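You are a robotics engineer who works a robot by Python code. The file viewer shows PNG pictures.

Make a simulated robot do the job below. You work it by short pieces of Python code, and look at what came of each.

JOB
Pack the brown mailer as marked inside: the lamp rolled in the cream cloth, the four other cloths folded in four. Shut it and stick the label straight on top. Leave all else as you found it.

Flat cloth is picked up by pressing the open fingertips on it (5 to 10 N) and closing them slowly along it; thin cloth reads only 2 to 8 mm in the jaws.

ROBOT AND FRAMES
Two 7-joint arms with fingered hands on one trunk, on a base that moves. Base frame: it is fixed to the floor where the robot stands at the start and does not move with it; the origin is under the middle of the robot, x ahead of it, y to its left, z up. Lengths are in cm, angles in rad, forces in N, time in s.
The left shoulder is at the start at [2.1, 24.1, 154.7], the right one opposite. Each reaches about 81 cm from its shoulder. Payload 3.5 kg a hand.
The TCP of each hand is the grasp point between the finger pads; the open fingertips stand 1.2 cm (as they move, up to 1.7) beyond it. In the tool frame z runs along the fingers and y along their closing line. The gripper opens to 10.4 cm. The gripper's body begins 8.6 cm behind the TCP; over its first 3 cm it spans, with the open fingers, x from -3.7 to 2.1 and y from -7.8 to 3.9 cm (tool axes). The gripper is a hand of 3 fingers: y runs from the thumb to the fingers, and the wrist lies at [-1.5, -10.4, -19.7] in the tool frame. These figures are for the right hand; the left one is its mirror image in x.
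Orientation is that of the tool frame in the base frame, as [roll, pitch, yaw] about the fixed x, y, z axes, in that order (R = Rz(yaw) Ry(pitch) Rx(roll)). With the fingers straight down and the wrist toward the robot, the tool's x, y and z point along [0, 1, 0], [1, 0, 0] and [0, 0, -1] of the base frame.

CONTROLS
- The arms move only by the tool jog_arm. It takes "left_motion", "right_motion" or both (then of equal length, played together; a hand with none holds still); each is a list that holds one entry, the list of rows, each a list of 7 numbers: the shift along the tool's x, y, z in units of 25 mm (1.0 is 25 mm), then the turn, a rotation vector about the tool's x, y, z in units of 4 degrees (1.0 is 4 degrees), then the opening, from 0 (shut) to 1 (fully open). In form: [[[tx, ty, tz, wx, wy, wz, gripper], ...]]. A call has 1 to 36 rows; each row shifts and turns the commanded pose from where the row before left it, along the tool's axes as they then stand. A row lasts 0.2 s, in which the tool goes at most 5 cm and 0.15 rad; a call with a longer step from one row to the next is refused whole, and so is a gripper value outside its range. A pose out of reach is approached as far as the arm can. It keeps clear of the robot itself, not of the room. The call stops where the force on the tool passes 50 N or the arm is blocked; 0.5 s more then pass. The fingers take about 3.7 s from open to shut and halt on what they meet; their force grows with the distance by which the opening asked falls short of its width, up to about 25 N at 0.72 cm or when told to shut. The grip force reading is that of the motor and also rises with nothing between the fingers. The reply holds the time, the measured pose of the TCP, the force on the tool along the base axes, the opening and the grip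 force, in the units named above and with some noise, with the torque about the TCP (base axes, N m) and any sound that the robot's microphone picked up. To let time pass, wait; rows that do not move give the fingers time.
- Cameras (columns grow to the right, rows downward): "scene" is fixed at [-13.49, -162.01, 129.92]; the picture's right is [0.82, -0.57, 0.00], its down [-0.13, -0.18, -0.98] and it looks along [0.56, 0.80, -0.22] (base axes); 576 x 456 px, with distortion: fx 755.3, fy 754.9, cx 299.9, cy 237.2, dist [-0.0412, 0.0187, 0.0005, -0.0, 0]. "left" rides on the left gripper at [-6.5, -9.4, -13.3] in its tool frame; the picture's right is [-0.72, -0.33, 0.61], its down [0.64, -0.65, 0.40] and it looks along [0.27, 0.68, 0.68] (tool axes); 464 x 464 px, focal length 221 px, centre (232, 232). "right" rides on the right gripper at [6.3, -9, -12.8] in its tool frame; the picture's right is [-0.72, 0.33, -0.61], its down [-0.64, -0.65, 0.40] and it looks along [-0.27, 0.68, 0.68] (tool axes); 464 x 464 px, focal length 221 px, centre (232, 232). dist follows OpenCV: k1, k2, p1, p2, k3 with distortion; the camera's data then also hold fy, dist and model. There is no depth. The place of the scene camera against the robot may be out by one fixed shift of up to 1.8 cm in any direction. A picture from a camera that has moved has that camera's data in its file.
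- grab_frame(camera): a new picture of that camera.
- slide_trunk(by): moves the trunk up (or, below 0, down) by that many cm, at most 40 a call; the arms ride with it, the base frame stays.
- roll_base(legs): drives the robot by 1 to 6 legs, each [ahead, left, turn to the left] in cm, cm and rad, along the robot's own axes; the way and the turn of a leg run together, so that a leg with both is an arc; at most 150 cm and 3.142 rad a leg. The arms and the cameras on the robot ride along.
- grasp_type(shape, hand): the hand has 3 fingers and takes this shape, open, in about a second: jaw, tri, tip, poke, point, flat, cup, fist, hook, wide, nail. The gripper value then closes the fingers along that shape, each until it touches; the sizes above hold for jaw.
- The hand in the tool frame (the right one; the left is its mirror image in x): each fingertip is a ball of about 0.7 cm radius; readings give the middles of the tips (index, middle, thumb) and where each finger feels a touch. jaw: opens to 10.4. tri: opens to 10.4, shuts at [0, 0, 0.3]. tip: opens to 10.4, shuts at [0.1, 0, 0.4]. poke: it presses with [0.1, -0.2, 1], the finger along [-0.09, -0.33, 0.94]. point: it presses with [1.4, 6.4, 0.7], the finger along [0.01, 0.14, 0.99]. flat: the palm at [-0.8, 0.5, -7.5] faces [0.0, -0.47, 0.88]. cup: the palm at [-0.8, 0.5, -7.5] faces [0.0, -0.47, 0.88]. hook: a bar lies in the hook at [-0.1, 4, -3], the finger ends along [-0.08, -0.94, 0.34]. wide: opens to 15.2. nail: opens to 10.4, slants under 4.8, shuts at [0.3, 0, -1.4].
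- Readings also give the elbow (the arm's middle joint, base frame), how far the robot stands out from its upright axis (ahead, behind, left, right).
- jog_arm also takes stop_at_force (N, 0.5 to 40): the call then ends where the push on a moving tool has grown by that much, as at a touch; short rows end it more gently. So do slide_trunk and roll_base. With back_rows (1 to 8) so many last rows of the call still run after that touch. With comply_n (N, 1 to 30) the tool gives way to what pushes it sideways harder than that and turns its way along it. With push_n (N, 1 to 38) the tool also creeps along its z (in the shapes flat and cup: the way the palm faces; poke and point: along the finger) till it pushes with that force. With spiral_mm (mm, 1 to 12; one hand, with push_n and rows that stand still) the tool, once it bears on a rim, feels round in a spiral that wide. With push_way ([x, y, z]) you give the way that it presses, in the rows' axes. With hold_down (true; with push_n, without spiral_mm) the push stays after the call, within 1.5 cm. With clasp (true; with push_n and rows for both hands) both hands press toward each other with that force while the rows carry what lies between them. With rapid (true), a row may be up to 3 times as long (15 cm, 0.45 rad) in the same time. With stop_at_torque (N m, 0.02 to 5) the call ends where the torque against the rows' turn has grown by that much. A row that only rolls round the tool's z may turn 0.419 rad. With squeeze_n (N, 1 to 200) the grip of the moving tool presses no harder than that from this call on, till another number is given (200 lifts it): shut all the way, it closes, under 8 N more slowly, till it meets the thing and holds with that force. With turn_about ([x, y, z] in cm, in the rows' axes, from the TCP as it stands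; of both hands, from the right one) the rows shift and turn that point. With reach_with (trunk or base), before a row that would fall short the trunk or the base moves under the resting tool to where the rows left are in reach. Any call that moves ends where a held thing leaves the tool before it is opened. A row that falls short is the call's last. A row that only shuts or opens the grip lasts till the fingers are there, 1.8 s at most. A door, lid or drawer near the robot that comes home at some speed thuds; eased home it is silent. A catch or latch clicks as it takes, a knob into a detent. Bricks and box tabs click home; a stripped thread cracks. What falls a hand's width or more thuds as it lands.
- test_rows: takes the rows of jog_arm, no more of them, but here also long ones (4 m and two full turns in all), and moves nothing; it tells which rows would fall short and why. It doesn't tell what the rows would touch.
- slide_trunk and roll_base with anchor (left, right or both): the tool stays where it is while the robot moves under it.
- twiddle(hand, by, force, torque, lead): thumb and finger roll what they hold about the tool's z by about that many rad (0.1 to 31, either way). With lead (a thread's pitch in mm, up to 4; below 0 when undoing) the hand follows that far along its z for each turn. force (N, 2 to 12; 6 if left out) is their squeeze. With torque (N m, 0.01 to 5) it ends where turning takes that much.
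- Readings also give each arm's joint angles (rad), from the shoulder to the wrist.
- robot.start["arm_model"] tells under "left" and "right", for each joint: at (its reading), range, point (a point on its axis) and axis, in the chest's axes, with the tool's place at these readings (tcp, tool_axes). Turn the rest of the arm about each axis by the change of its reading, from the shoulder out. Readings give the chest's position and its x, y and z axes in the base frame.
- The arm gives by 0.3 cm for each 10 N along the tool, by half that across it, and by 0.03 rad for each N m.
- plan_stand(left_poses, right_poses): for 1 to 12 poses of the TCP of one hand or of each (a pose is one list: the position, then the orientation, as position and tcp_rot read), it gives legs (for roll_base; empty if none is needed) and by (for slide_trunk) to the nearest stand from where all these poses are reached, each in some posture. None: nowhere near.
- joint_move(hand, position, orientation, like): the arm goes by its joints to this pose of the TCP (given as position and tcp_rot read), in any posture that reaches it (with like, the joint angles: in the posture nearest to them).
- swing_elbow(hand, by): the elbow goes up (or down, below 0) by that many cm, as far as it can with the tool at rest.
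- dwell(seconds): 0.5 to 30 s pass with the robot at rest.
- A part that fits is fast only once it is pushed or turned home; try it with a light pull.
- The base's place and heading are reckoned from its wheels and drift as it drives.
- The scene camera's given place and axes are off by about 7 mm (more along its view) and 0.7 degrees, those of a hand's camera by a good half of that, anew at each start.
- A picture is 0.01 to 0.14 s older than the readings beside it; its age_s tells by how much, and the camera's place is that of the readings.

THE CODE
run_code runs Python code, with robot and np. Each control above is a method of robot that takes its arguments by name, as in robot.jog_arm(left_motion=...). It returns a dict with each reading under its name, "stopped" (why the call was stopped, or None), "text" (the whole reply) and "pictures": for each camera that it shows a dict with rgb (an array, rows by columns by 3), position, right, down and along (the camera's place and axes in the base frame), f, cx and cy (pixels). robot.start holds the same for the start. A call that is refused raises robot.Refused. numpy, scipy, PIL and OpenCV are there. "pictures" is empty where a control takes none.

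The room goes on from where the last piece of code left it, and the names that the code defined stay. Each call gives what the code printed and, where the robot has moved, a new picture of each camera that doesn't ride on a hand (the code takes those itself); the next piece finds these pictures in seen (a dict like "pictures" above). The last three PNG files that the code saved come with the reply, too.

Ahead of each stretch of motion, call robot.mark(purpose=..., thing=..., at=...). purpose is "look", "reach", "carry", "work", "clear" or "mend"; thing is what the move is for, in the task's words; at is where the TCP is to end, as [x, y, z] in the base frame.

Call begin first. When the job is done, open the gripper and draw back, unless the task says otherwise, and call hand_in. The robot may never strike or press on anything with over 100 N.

Request:
begin()

```text
The code runs in /workdir/runs/start0.
t: 0.0
left_position: [28.12, -3.72, 106.65]
left_tcp_rot: [3.14, -0.002, 1.569]
left_force: [0.0, 0.0, 0.0]
left_moment: [0.0, 0.0, 0.0]
left_finger_gap: 10.36
left_grasp_force: 0.2
left_shape: jaw
left_fingertips: [[-0.54, 5.8, 0.32], [1.13, 5.94, 0.3], [-0.01, -5.81, 0.23]]
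left_joint angles: [0.093, 0.058, -1.136, 1.749, -0.482, -1.457, 1.134]
left_elbow: [6.0, 23.2, 124.7]
right_position: [26.56, -36.95, 100.97]
right_tcp_rot: [3.142, 0.0, 1.573]
right_force: [0.0, 0.0, 0.0]
right_moment: [0.0, 0.0, 0.0]
right_finger_gap: 10.36
right_grasp_force: 0.0
right_shape: jaw
right_fingertips: [[0.58, 5.85, 0.3], [-1.09, 5.94, 0.39], [0.01, -5.9, 0.22]]
right_joint angles: [-0.579, 0.565, 0.035, 1.852, 0.38, -0.609, 0.209]
right_elbow: [-9.5, -40.3, 131.9]
trunk travel left (down, up): [-64.1, 11.3]
robot x, y, heading: [-0.03, -0.41, 0.002]
stands out: [36.0, 24.0, 31.0, 47.0]
chest position: [0.1, 0.0, 154.69]
chest axes: [[1.0, 0.0, -0.0027], [0.0, 1.0, 0.0], [0.0027, 0.0, 1.0]]
at 0 s; pictures: scene
```

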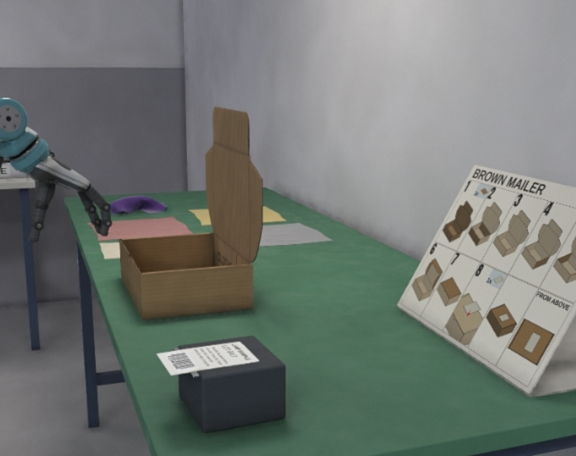

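```python
from PIL import Image
import json
def save(p,name,scale=2):
    im=Image.fromarray(p['rgb']); im=im.resize((im.width*scale,im.height*scale),Image.LANCZOS); im.save(name)
P={}
for c in ['scene','left','right']:
    r=robot.grab_frame(camera=c)
    print(r.keys()); p=r['pictures'][c]; P[c]=p
    print({k:v for k,v in p.items() if k!='rgb'})
    save(p,c+'.png',2)
print(robot.start.keys())
print(robot.start['arm_model'])
print(robot.start['text'])
```

```text
dict_keys(['stopped', 'text', 'taken', 'pictures'])
{'position': array([ -13.49, -162.01,  129.92]), 'right': array([ 0.8221, -0.5694,  0.    ]), 'down': array([-0.1255, -0.1812, -0.9754]), 'along': array([ 0.5554,  0.8019, -0.2204]), 'f': 755.3, 'cx': 299.9, 'cy': 237.2, 'fy': 754.9, 'dist': array([-0.0412,  0.0187,  0.0005, -0.    ,  0.    ]), 'model': 'radial', 'age_s': 0.103}
dict_keys(['stopped', 'text', 'taken', 'pictures'])
{'position': array([ 18.58, -10.17, 119.89]), 'right': array([-0.3266, -0.7177, -0.615 ]), 'down': array([-0.6505,  0.6428, -0.4045]), 'along': array([ 0.6856,  0.268 , -0.6769]), 'f': 221.0, 'cx': 232.0, 'cy': 232.0, 'age_s': 0.036}
dict_keys(['stopped', 'text', 'taken', 'pictures'])
{'position': array([ 17.51, -30.57, 113.77]), 'right': array([ 0.3263, -0.7187,  0.614 ]), 'down': array([-0.6519, -0.6414, -0.4044]), 'along': array([ 0.6844, -0.2683, -0.6779]), 'f': 221.0, 'cx': 232.0, 'cy': 232.0, 'age_s': 0.054}
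dict_keys(['stopped', 'text', 't', 'left_position', 'left_tcp_rot', 'left_force', 'left_moment', 'left_finger_gap', 'left_grasp_force', 'left_shape', 'left_fingertips', 'left_joint angles', 'left_elbow', 'right_position', 'right_tcp_rot', 'right_force', 'right_moment', 'right_finger_gap', 'right_grasp_force', 'right_shape', 'right_fingertips', 'right_joint angles', 'right_elbow', 'trunk travel left (down, up)', 'robot x, y, heading', 'stands out', 'chest position', 'chest axes', 'pictures', 'arm_model'])
{'left': {'at': [0.09233, 0.0576, -1.13673, 1.74899, -0.48101, -1.45752, 1.13464], 'range': [[-1.15192, 2.96706], [-0.40143, 2.56563], [-2.56563, 2.56563], [0.03491, 2.51327], [-2.86234, 2.86234], [-2.00713, 2.00713], [-3.00197, 3.00197]], 'point': [[2.0, 17.35, 0.0], [2.0, 24.05, 0.0], [2.83, 24.57, -8.99], [5.99, 23.19, -30.02], [10.04, 14.86, -31.38], [17.62, -2.21, -28.29], [20.95, -2.21, -32.67]], 'axis': [[0.0, -1.0, 0.0], [0.9957, 0.0, 0.0922], [-0.0921, -0.0576, 0.9941], [-0.9011, -0.4199, -0.1078], [-0.4006, 0.9016, -0.1632], [-0.7222, -0.4203, -0.5493], [-0.6055, 0.0003, 0.7958]], 'slides': [False, False, False, False, False, False, False], 'tcp': [28.16, -3.72, -47.97], 'tool_axes': [[0.002, 1.0, 0.0011], [1.0, -0.002, 0.0046], [0.0046, 0.0011, -1.0]]}, 'right': {'at': [-0.57945, 0.56531, 0.03526, 1.85197, 0.38048, -0.60982, 0.21014], 'range': [[-1.15192, 2.96706], [-0.40143, 2.56563], [-2.56563, 2.56563], [0.03491, 2.51327], [-2.86234, 2.86234], [-2.00713, 2.00713], [-3.00197, 3.00197]], 'point': [[2.0, -17.35, 0.0], [2.0, -24.05, 0.0], [-2.18, -28.9, -6.39], [-9.51, -40.29, -22.84], [-1.73, -40.73, -28.01], [16.1, -38.45, -33.97], [19.43, -38.45, -38.35]], 'axis': [[0.0, -1.0, 0.0], [-0.8368, 0.0, 0.5476], [-0.4624, -0.5357, -0.7066], [0.2636, -0.8439, 0.4673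], [0.9416, 0.12, -0.3145], [0.167, -0.9777, 0.1269], [0.6046, -0.0001, -0.7965]], 'slides': [False, False, False, False, False, False, False], 'tcp': [26.61, -36.95, -53.66], 'tool_axes': [[-0.0009, 1.0, -0.0009], [1.0, 0.0009, 0.0035], [0.0035, -0.0009, -1.0]]}}
t: 0.0
left_position: [28.12, -3.72, 106.65]
left_tcp_rot: [3.14, -0.002, 1.569]
left_force: [0.0, 0.0, 0.0]
left_moment: [0.0, 0.0, 0.0]
left_finger_gap: 10.36
left_grasp_force: 0.2
left_shape: jaw
left_fingertips: [[-0.54, 5.8, 0.32], [1.13, 5.94, 0.3], [-0.01, -5.81, 0.23]]
left_joint angles: [0.093, 0.058, -1.136, 1.749, -0.482, -1.457, 1.134]
left_elbow: [6.0, 23.2, 124.7]
right_position: [26.56, -36.95, 100.97]
right_tcp_rot: [3.142, 0.0, 1.573]
right_force: [0.0, 0.0, 0.0]
right_moment: [0.0, 0.0, 0.0]
right_finger_gap: 10.36
right_grasp_force: 0.0
right_shape: jaw
right_fingertips: [[0.58, 5.85, 0.3], [-1.09, 5.94, 0.39], [0.01, -5.9, 0.22]]
right_joint angles: [-0.579, 0.565, 0.035, 1.852, 0.38, -0.609, 0.209]
right_elbow: [-9.5, -40.3, 131.9]
trunk travel left (down, up): [-64.1, 11.3]
robot x, y, heading: [-0.03, -0.41, 0.002]
stands out: [36.0, 24.0, 31.0, 47.0]
chest position: [0.1, 0.0, 154.69]
chest axes: [[1.0, 0.0, -0.0027], [0.0, 1.0, 0.0], [0.0027, 0.0, 1.0]]
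at 0 s; pictures: scene.png, left.png, right.png
```

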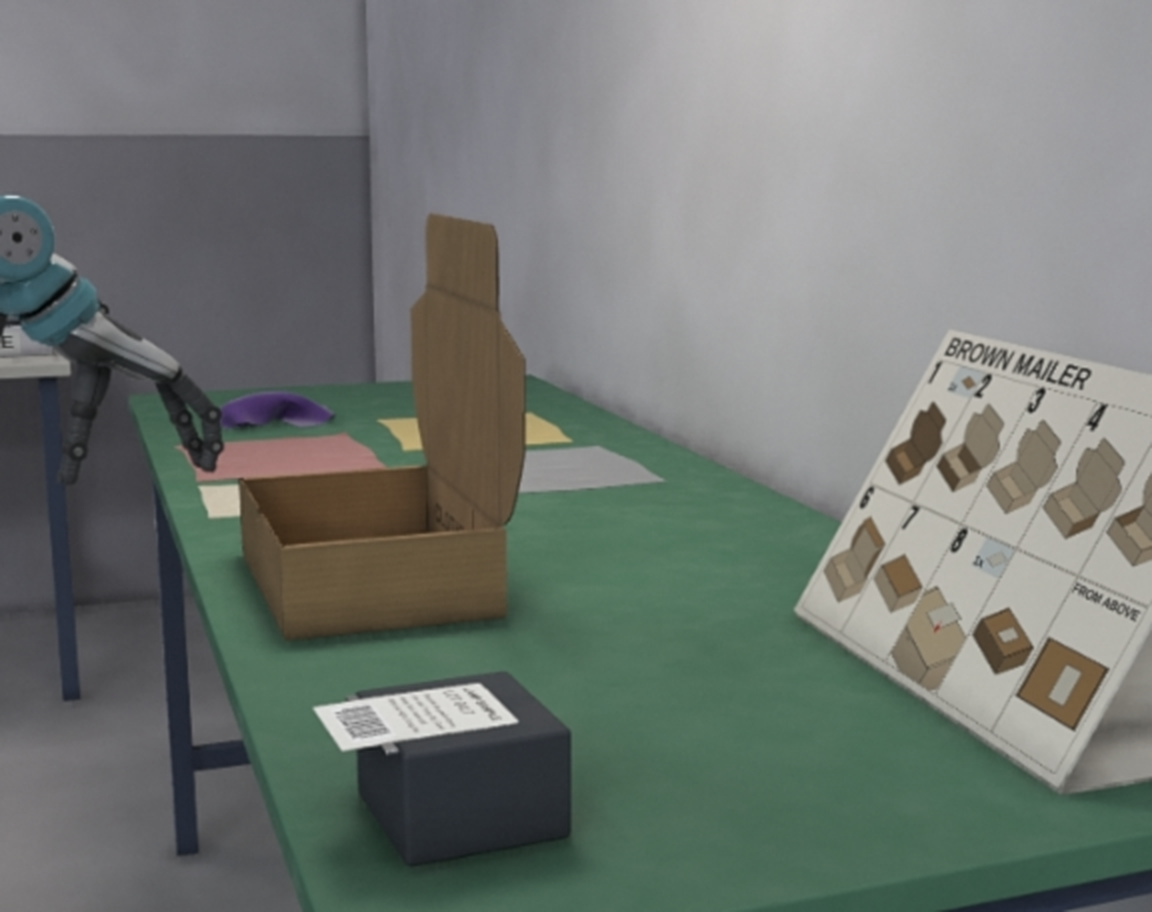

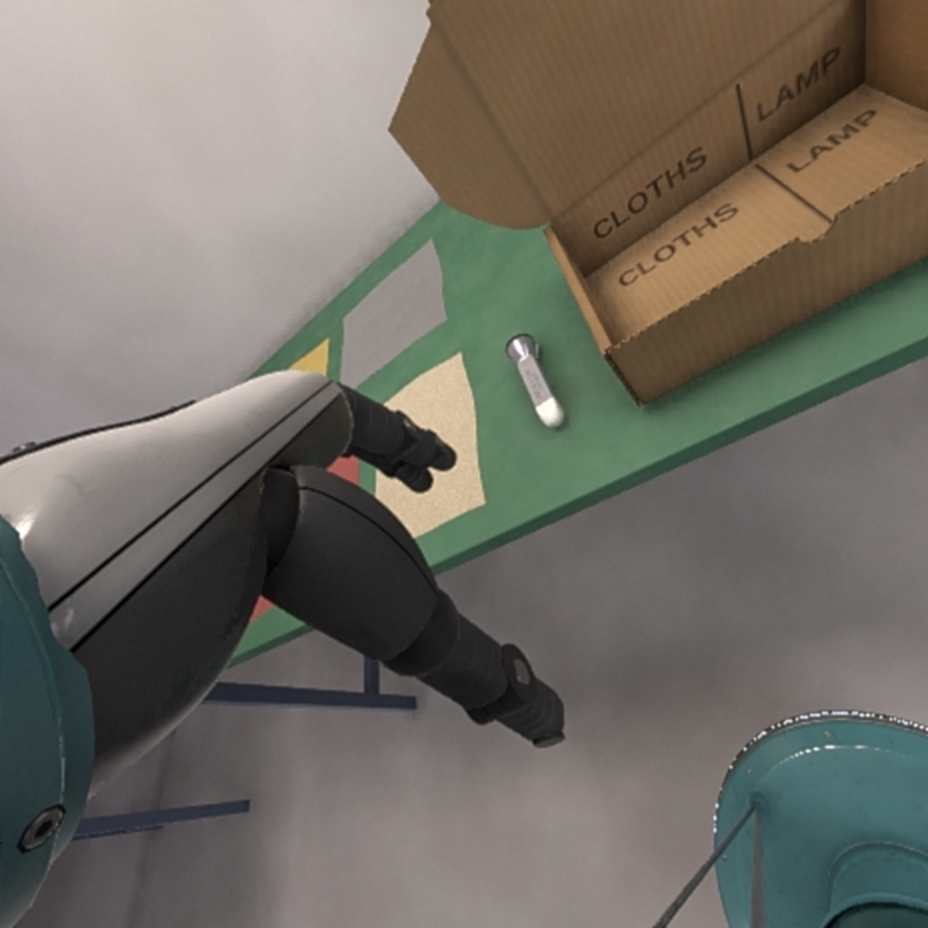

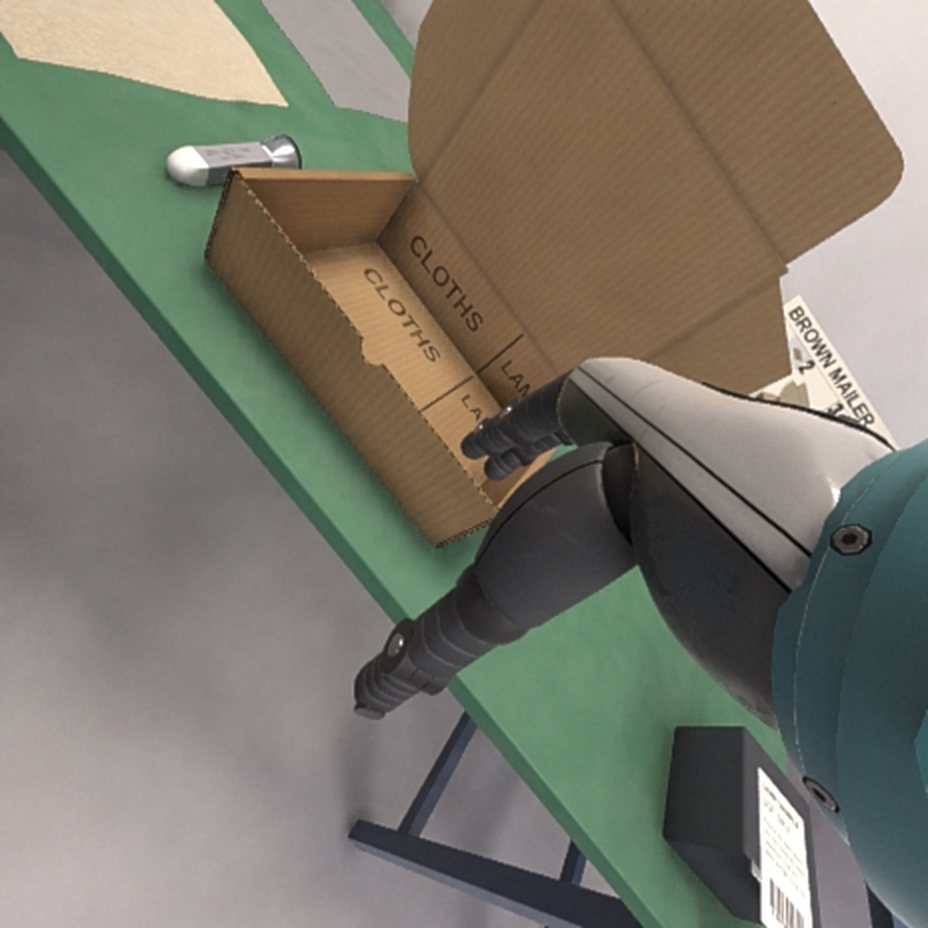

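```python
import cv2
def avg(c,n=8):
    ims=[];
    for i in range(n):
        p=robot.grab_frame(camera=c)['pictures'][c]; ims.append(p['rgb'].astype(float))
    p=dict(p); p['rgb']=np.clip(np.mean(ims,0),0,255).astype(np.uint8); return p
for c in P: P[c]=avg(c,8)
P0=dict(P)
def crop(p,box,name,s=5):
    im=Image.fromarray(p['rgb']).crop(box); im=im.resize((im.width*s,im.height*s),Image.BICUBIC); im.save(name)
crop(P['scene'],(390,155,576,405),'a.png',5)
crop(P['scene'],(50,90,350,330),'b.png',4)
crop(P['scene'],(140,320,310,445),'c.png',6)
```

```text
at 0 s; pictures: a.png, b.png, c.png
```

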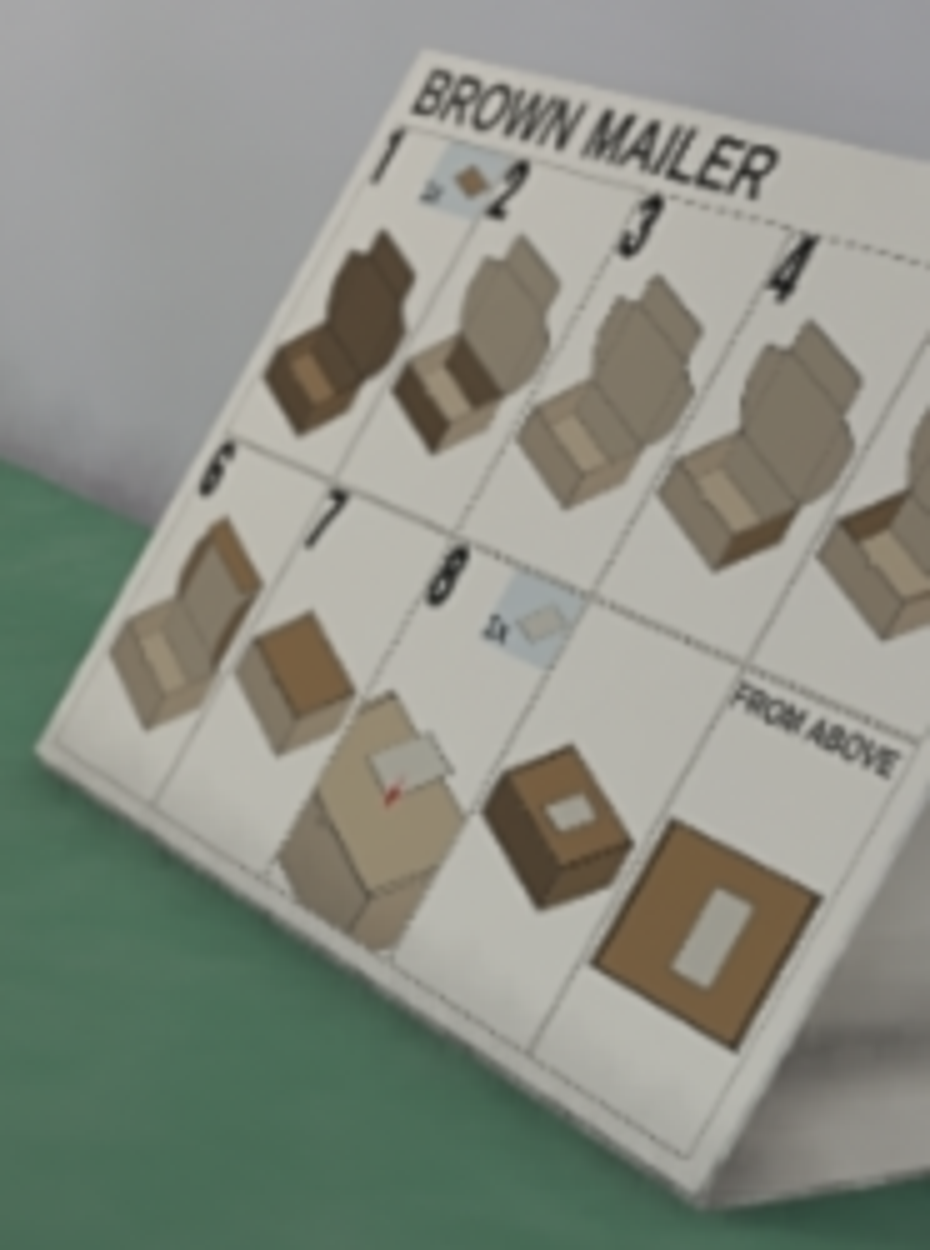

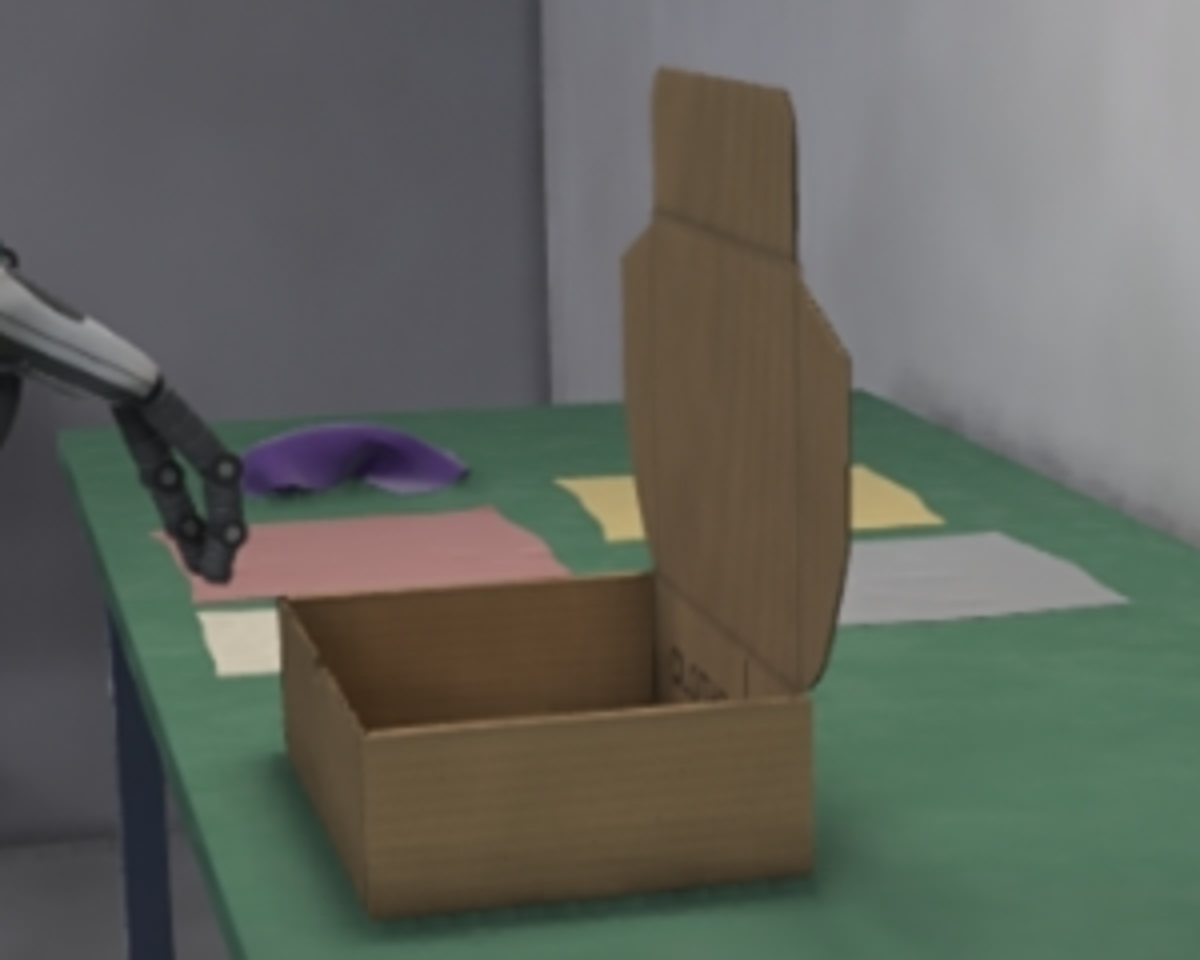

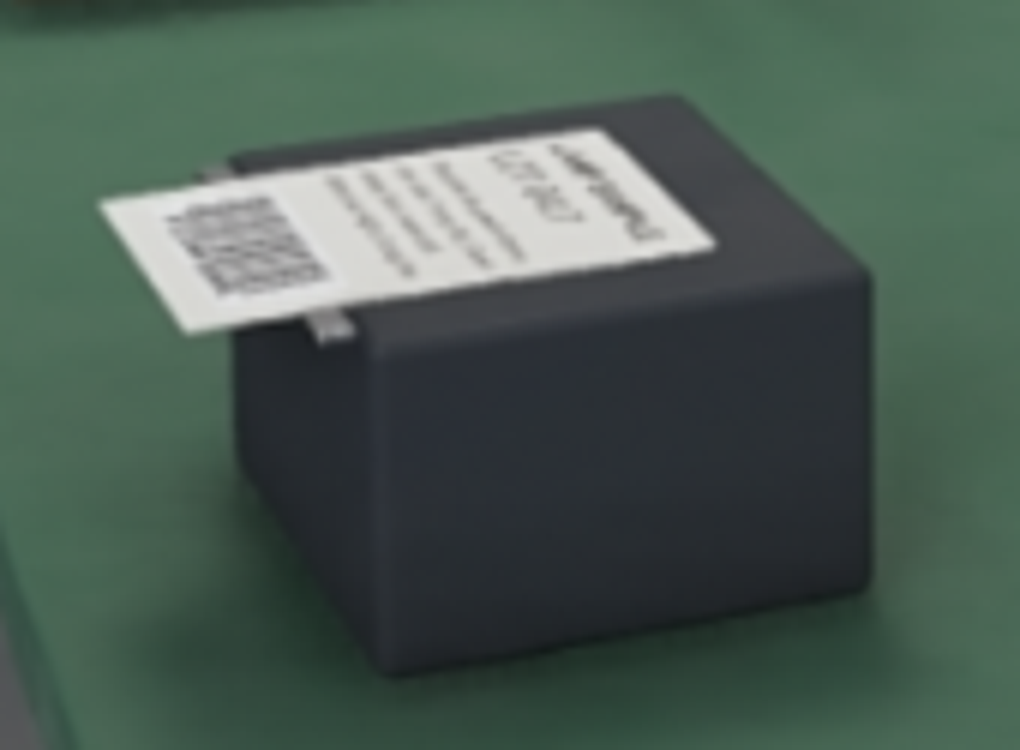

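```python
from scipy.spatial.transform import Rotation as Rot
def ray(p,u,v):
    fy=p.get('fy',p['f'])
    if 'dist' in p:
        K=np.array([[p['f'],0,p['cx']],[0,fy,p['cy']],[0,0,1]])
        x,y=cv2.undistortPoints(np.array([[[u,v]]],float),K,np.array(p['dist'])).ravel()
    else: x,y=(u-p['cx'])/p['f'],(v-p['cy'])/fy
    d=np.array(p['along'])+x*np.array(p['right'])+y*np.array(p['down'])
    return np.array(p['position'],float),d/np.linalg.norm(d)
def onz(p,u,v,z):
    o,d=ray(p,u,v); return o+d*(z-o[2])/d[2]
def tri(*obs):
    A=np.zeros((3,3));b=np.zeros(3);rs=[]
    for p,u,v in obs:
        o,d=ray(p,u,v);M=np.eye(3)-np.outer(d,d);A+=M;b+=M@o;rs.append((o,M))
    x=np.linalg.solve(A,b); return x.round(2),[round(float(np.linalg.norm(M@(x-o))),2) for o,M in rs]
def proj(p,X):
    X=np.atleast_2d(np.array(X,float))-p['position']
    z=X@p['along'];x=X@p['right']/z;y=X@p['down']/z
    if 'dist' in p:
        k1,k2,p1,p2,k3=p['dist'];r2=x*x+y*y;s=1+k1*r2+k2*r2*r2+k3*r2**3
        x,y=x*s+2*p1*x*y+p2*(r2+2*x*x),y*s+p1*(r2+2*y*y)+2*p2*x*y
    return np.stack([p['cx']+p['f']*x,p['cy']+p.get('fy',p['f'])*y],1)
S,L,R=P['scene'],P['left'],P['right']
print('FL bottom',tri((L,320,202.5),(R,103.5,129)))
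print('FL top',tri((L,304,175),(R,117,85.5)),tri((L,304,175),(R,117,85.5),(S,120,239.5)))
print('BL top',tri((L,273,114),(R,208,90)),tri((L,273,114),(R,208,90),(S,213.5,233.5)))
print('FR bottom',tri((R,219,273),(S,143,319.5)))
print('cream near right',tri((L,242.5,251),(R,8,28.5)),tri((L,242.5,251),(R,8,28.5),(S,104,258.5)))
print('cream far right',tri((L,230.5,176),(R,144,53)))
print('grey near right',tri((L,223,160),(R,168,52.5)))
print('lamp tip',tri((L,279,213),(R,84,83)))
```

```text
FL bottom (array([ 45.74, -14.57,  83.55]), [0.21, 0.21])
FL top (array([ 45.39, -14.9 ,  92.22]), [0.06, 0.06]) (array([ 43.07, -15.22,  94.42]), [0.72, 1.05, 0.59])
BL top (array([ 66.41, -20.42,  91.59]), [0.02, 0.02]) (array([ 62.13, -20.32,  94.09]), [0.8, 1.13, 0.63])
FR bottom (array([ 35.95, -42.35,  86.62]), [0.24, 0.24])
cream near right (array([49.09,  4.2 , 83.07]), [0.01, 0.01]) (array([45.82,  2.02, 86.51]), [0.8, 1.24, 0.66])
cream far right (array([72.89, -3.13, 83.45]), [0.1, 0.1])
grey near right (array([82.2 , -4.  , 83.43]), [0.12, 0.12])
lamp tip (array([49.68, -7.46, 84.47]), [0.23, 0.23])
at 0 s; pictures: none, as the robot has not moved
```

```python
from PIL import ImageDraw
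ZT=83.4
def ortho(p,z,x0,x1,y0,y1,s=8,name=None,grid=10):
    # picture: up=+x, left=+y
    xs=np.arange(x1,x0,-1/s); ys=np.arange(y1,y0,-1/s)
    X,Y=np.meshgrid(xs,ys,indexing='ij')
    pts=np.stack([X.ravel(),Y.ravel(),np.full(X.size,z)],1)
    uv=proj(p,pts); dep=(pts-p['position'])@p['along']; uv[dep<1]=-10
    im=cv2.remap(p['rgb'],uv[:,0].reshape(X.shape).astype(np.float32),uv[:,1].reshape(X.shape).astype(np.float32),cv2.INTER_CUBIC)
    im=Image.fromarray(im);d=ImageDraw.Draw(im,'RGBA')
    if grid:
        for x in np.arange(np.ceil(x0/grid)*grid,x1,grid):
            d.line([(0,(x1-x)*s),(im.width,(x1-x)*s)],fill=(0,255,255,70));d.text((2,(x1-x)*s),'%g'%x,fill=(255,255,0))
        for y in np.arange(np.ceil(y0/grid)*grid,y1,grid):
            d.line([((y1-y)*s,0),((y1-y)*s,im.height)],fill=(0,255,255,70));d.text(((y1-y)*s+2,2),'%g'%y,fill=(255,255,0))
    if name: im.save(name)
    return im
ortho(S,ZT,20,140,-110,110,6,'a.png');ortho(L,ZT,20,140,-60,110,7,'b.png');ortho(R,ZT,20,140,-110,60,7,'c.png')
```

```text
at 0 s; pictures: a.png, b.png, c.png
```

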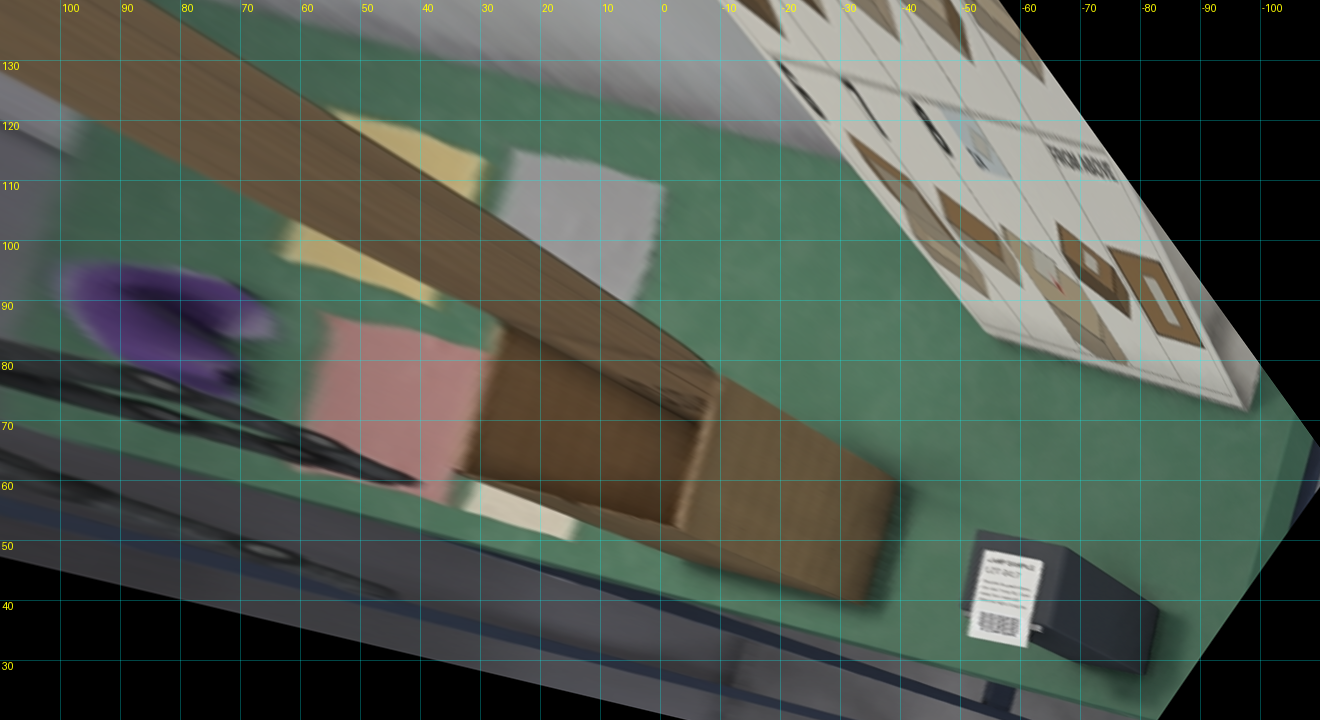

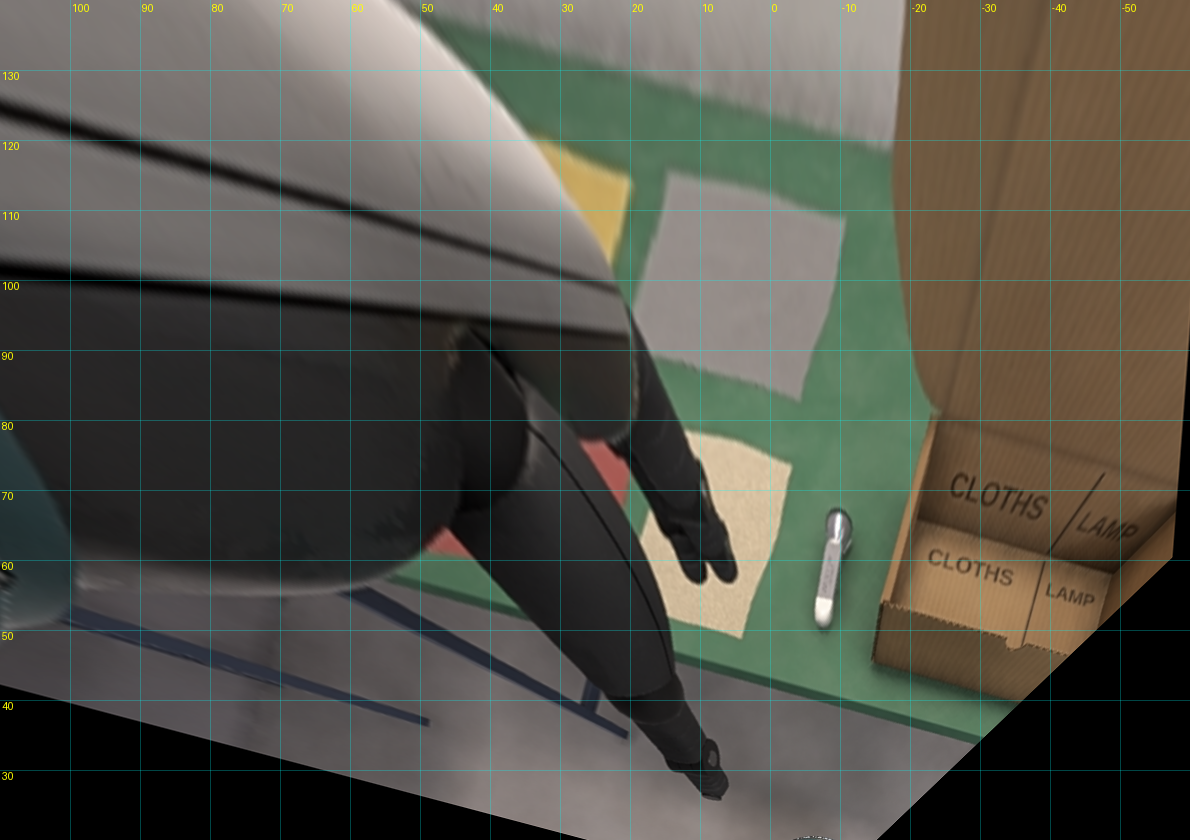

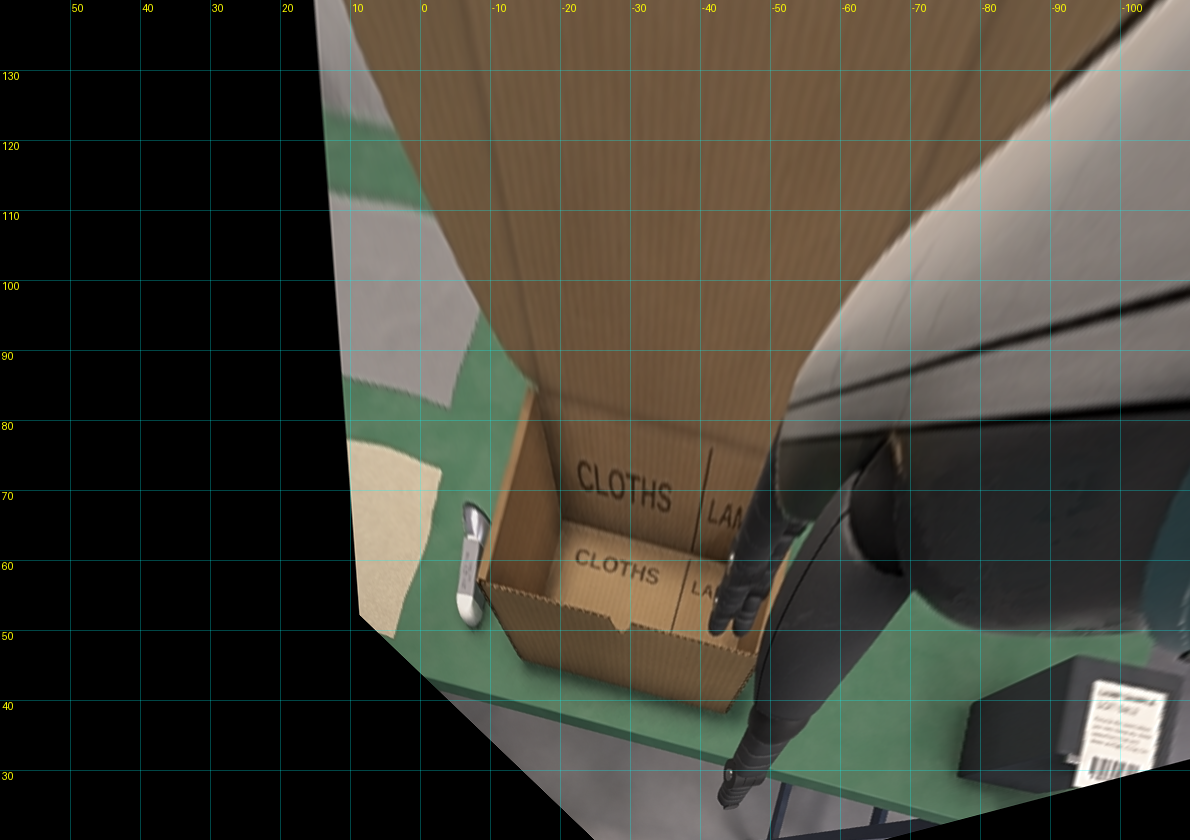

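```python
from scipy.optimize import least_squares
def adj(p,d):
    q=dict(p);Rm=Rot.from_rotvec(d[3:6]).as_matrix()
    q['position']=np.array(p['position'])+d[:3]
    for k in('right','down','along'): q[k]=Rm@np.array(p[k])
    return q
def b(u,v): return (50+(u+.5)/4-.5,90+(v+.5)/4-.5)
pts=[([45.39,-14.9,92.22],b(280,598)),([66.41,-20.42,91.9],b(655,573)),([49.09,4.2,83.4],b(217,675)),
([109,-10.7,83.4],b(1131,601)),([115.5,14.7,83.4],b(998,532)),([114.5,19.7,83.4],b(946,522)),([38.2,-43.7,83.4],b(369,919)),
([26.56+5.85,-36.95+.58,100.97-.3],b(200,560)),([26.56-5.9,-36.95,100.97-.22],(35,236))]
def res(d):
    q=adj(S,d); r=[(proj(q,X)[0]-uv) for X,uv in pts]
    return np.concatenate([np.ravel(r)/1.5,d[:3]/1.5,d[3:]/0.012])
o=least_squares(res,np.zeros(6));print(o.x,(o.fun[:-6]*1.5).reshape(-1,2).round(1));DS=o.x
S2=adj(S,DS)
ortho(S2,ZT,20,140,-110,110,6,'a.png')
```

```text
[-3.58360534 -5.63132833  0.74741458 -0.01356147 -0.01015709 -0.02107203] [[-0.9  1.2]
 [ 1.8  2.3]
 [-0.4  0. ]
 [ 1.5  0.5]
 [-0.3 -1.1]
 [ 0.6 -1.1]
 [ 3.5  2.1]
 [-3.1 -2.6]
 [-1.8 -1.3]]
at 0 s; pictures: a.png
```

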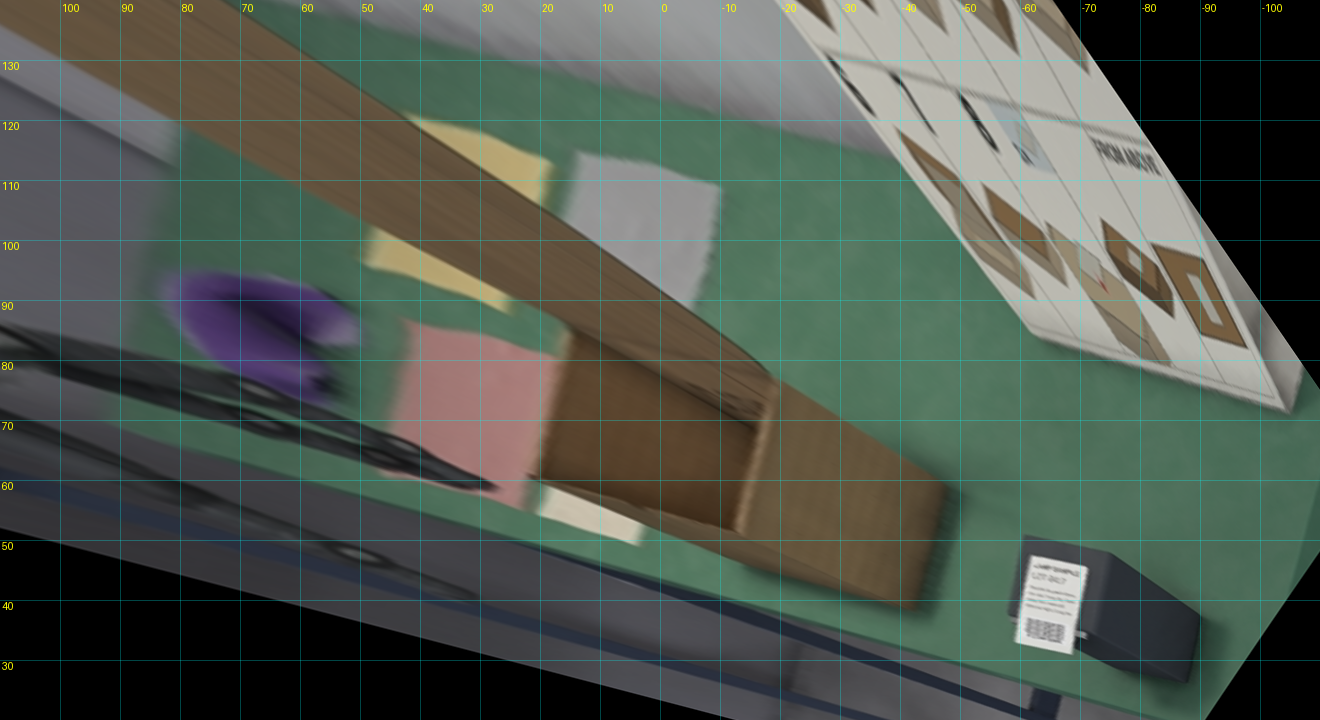

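```python
def zoom(p,box,name,s=6,step=10,marks=None):
    im=Image.fromarray(p['rgb']).crop(box); im=im.resize((im.width*s,im.height*s),Image.BICUBIC)
    d=ImageDraw.Draw(im,'RGBA')
    if step:
      for u in range(-(-box[0]//step)*step,box[2],step):
        x=(u-box[0]+.5)*s; d.line([(x,0),(x,im.height)],fill=(0,255,255,45)); d.text((x+1,1),str(u),fill=(255,255,0))
      for v in range(-(-box[1]//step)*step,box[3],step):
        y=(v-box[1]+.5)*s; d.line([(0,y),(im.width,y)],fill=(0,255,255,45)); d.text((1,y+1),str(v),fill=(255,255,0))
    if marks is not None:
        for u,v in marks:
            x=(u-box[0]+.5)*s;y=(v-box[1]+.5)*s; d.ellipse([x-3,y-3,x+3,y+3],outline=(255,0,0))
    im.save(name)
def rotm(rpy): return Rot.from_euler('xyz',rpy).as_matrix()
st=robot.start
def tips(r,h): return np.array(r[h+'_position'])+np.array(r[h+'_fingertips'])@rotm(r[h+'_tcp_rot']).T
zoom(L,(140,30,464,290),'a.png',4,10,proj(L,tips(st,'left')))
zoom(R,(0,0,290,290),'b.png',4,10,proj(R,tips(st,'right')))
zoom(S,(20,90,340,330),'c.png',4,10,proj(S,tips(st,'right')))
```

```text
at 0 s; pictures: a.png, b.png, c.png
```

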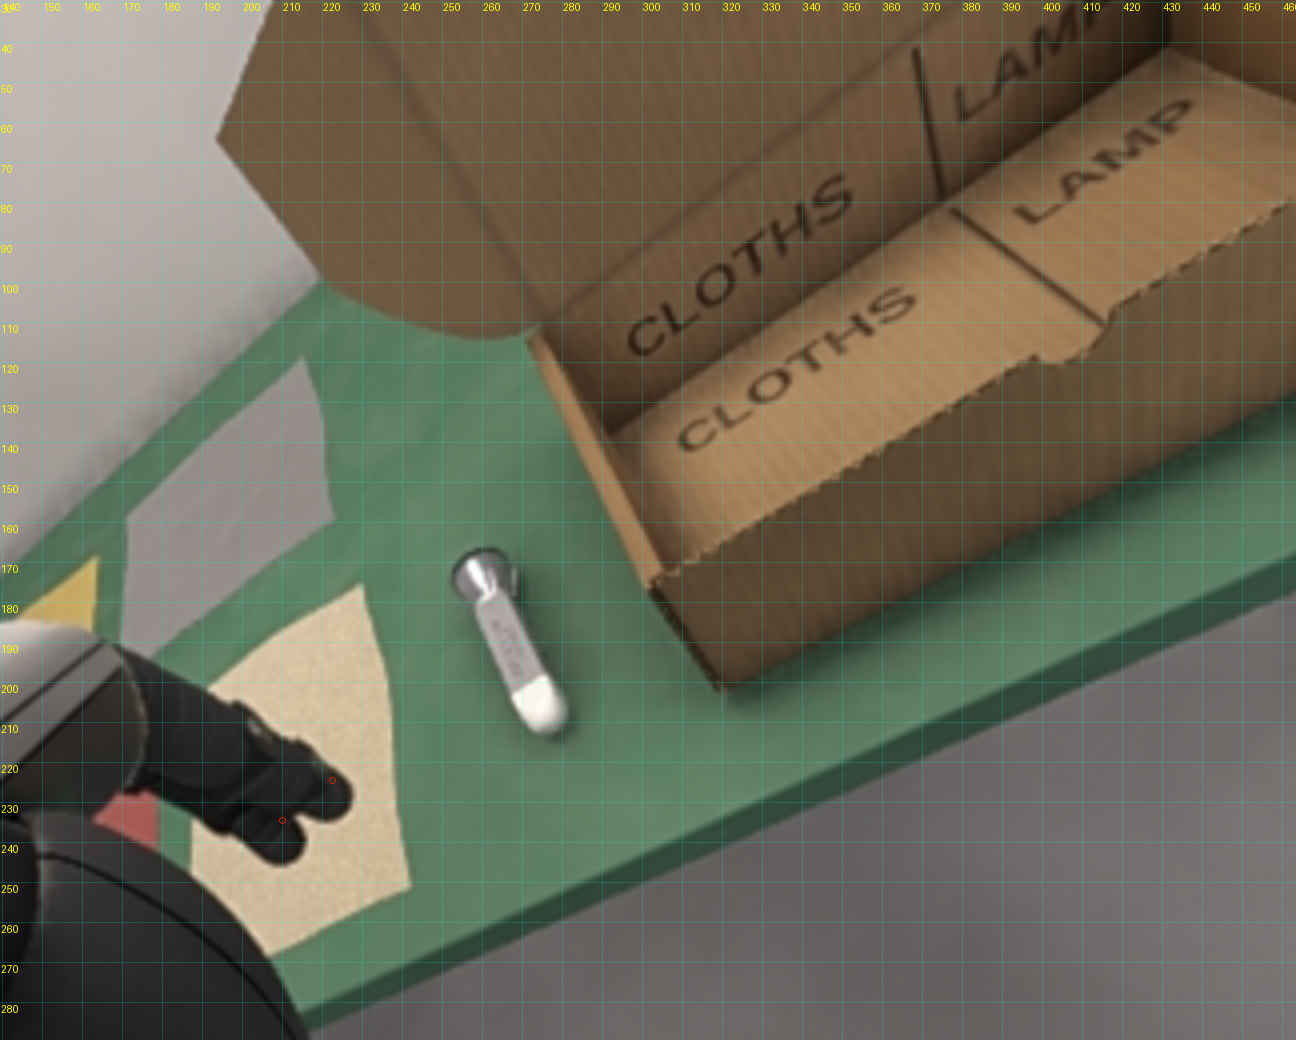

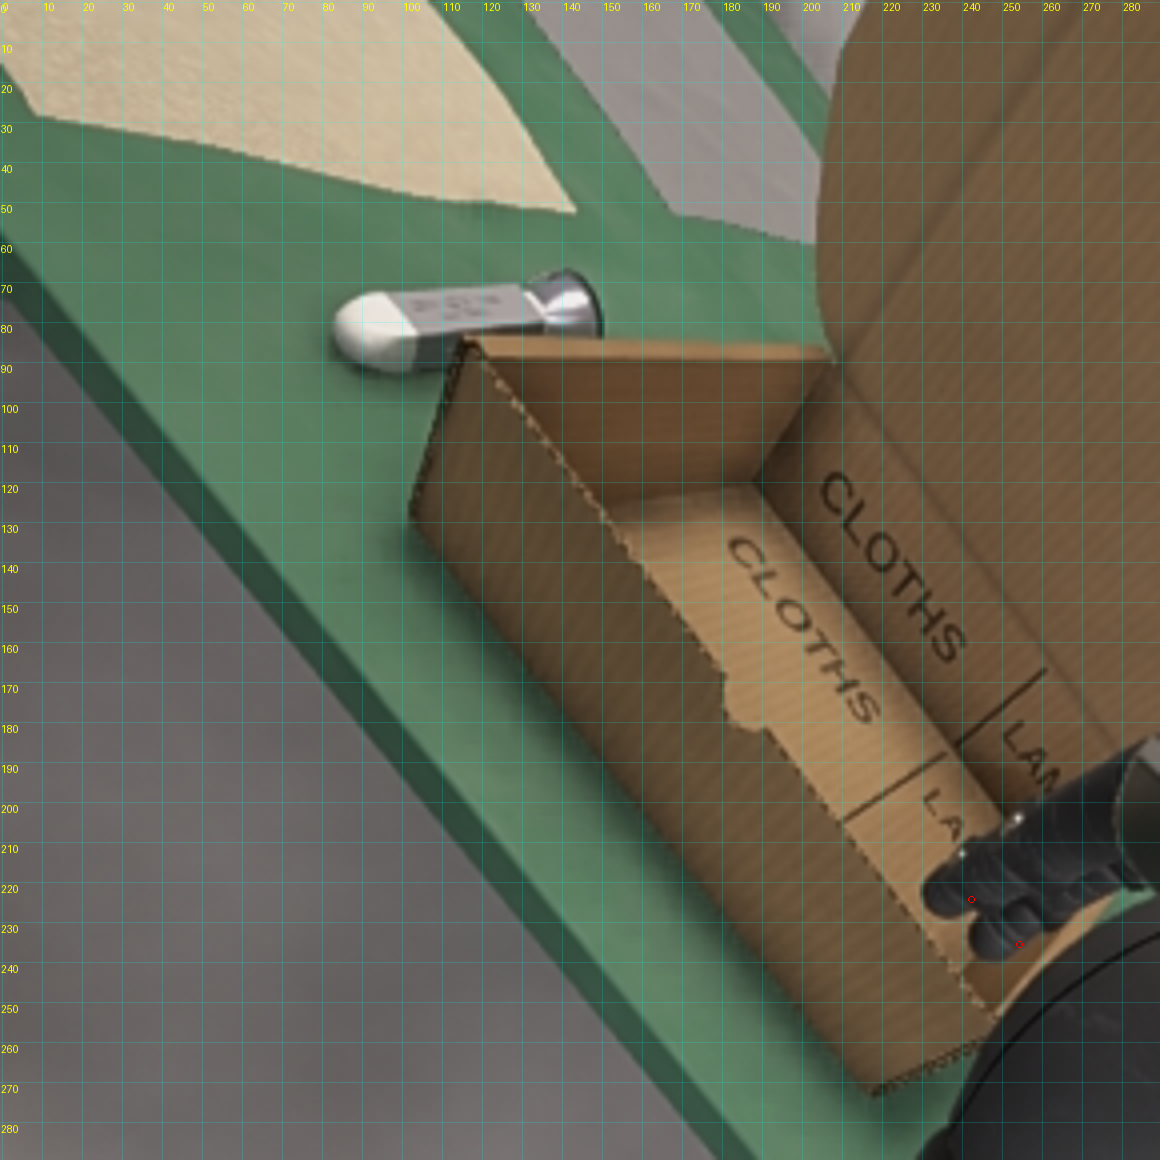

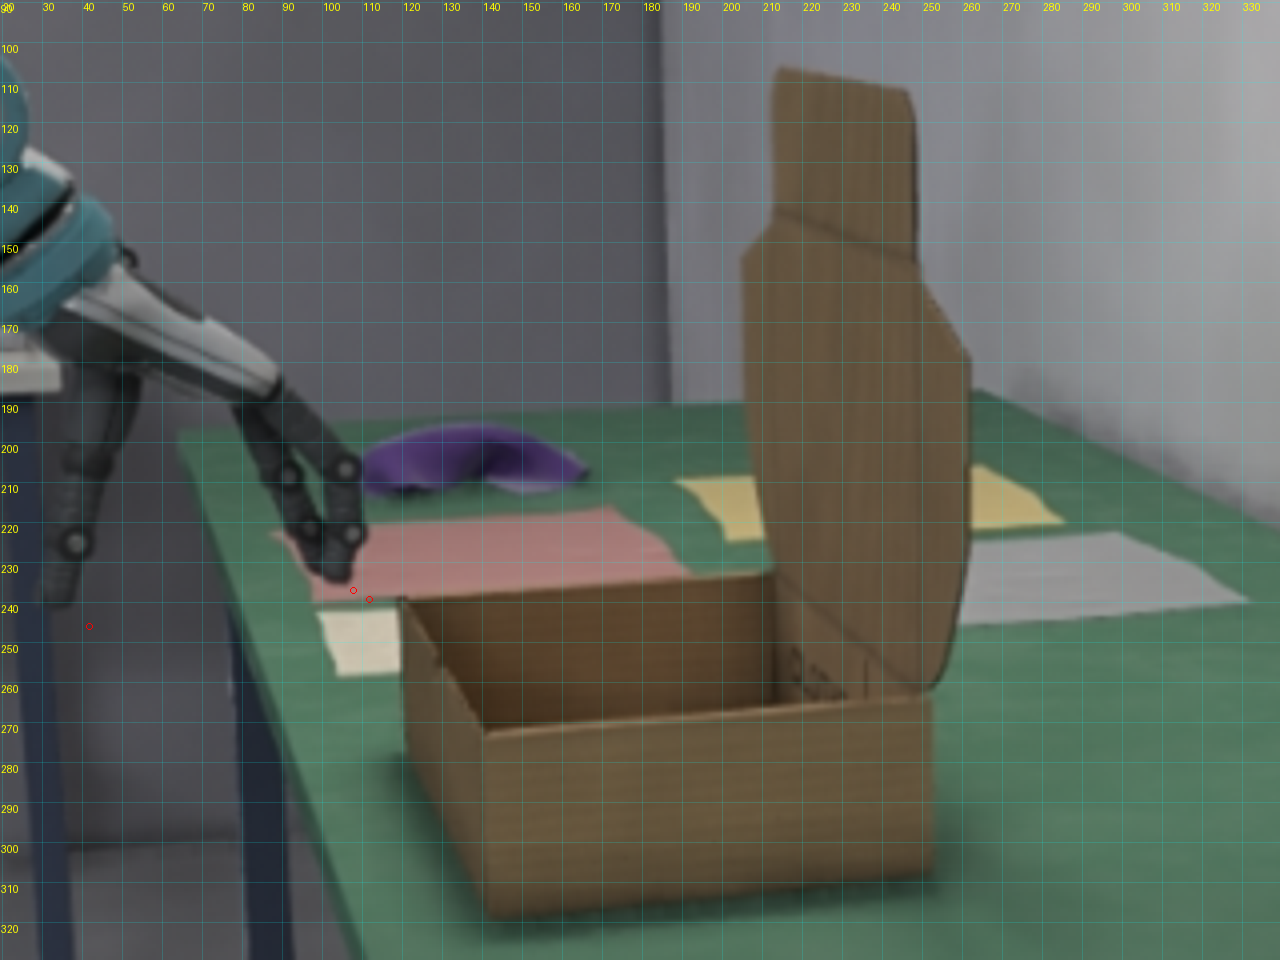

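```python
def bright(p,g=0.55):
    q=dict(p);q['rgb']=(255*(p['rgb']/255.)**g).astype(np.uint8);return q
zoom(bright(L),(180,200,310,390),'a.png',6,10,proj(L,tips(st,'left')))
zoom(bright(R),(160,200,290,390),'b.png',6,10,proj(R,tips(st,'right')))
zoom(bright(S),(15,190,125,260),'c.png',10,10,proj(S,tips(st,'right')))
print(proj(L,tips(st,'left')),proj(R,tips(st,'right')),proj(S,tips(st,'right')))
```

```text
[[222.54461008 224.68583253]
 [210.006141   234.70424373]
 [272.23653655 350.19859881]] [[242.45198285 224.48102408]
 [254.41941332 235.58987777]
 [190.60440219 359.18794694]] [[107.94080222 237.24832836]
 [111.96072636 239.41687046]
 [ 41.87044335 246.2365889 ]]
at 0 s; pictures: a.png, b.png, c.png
```

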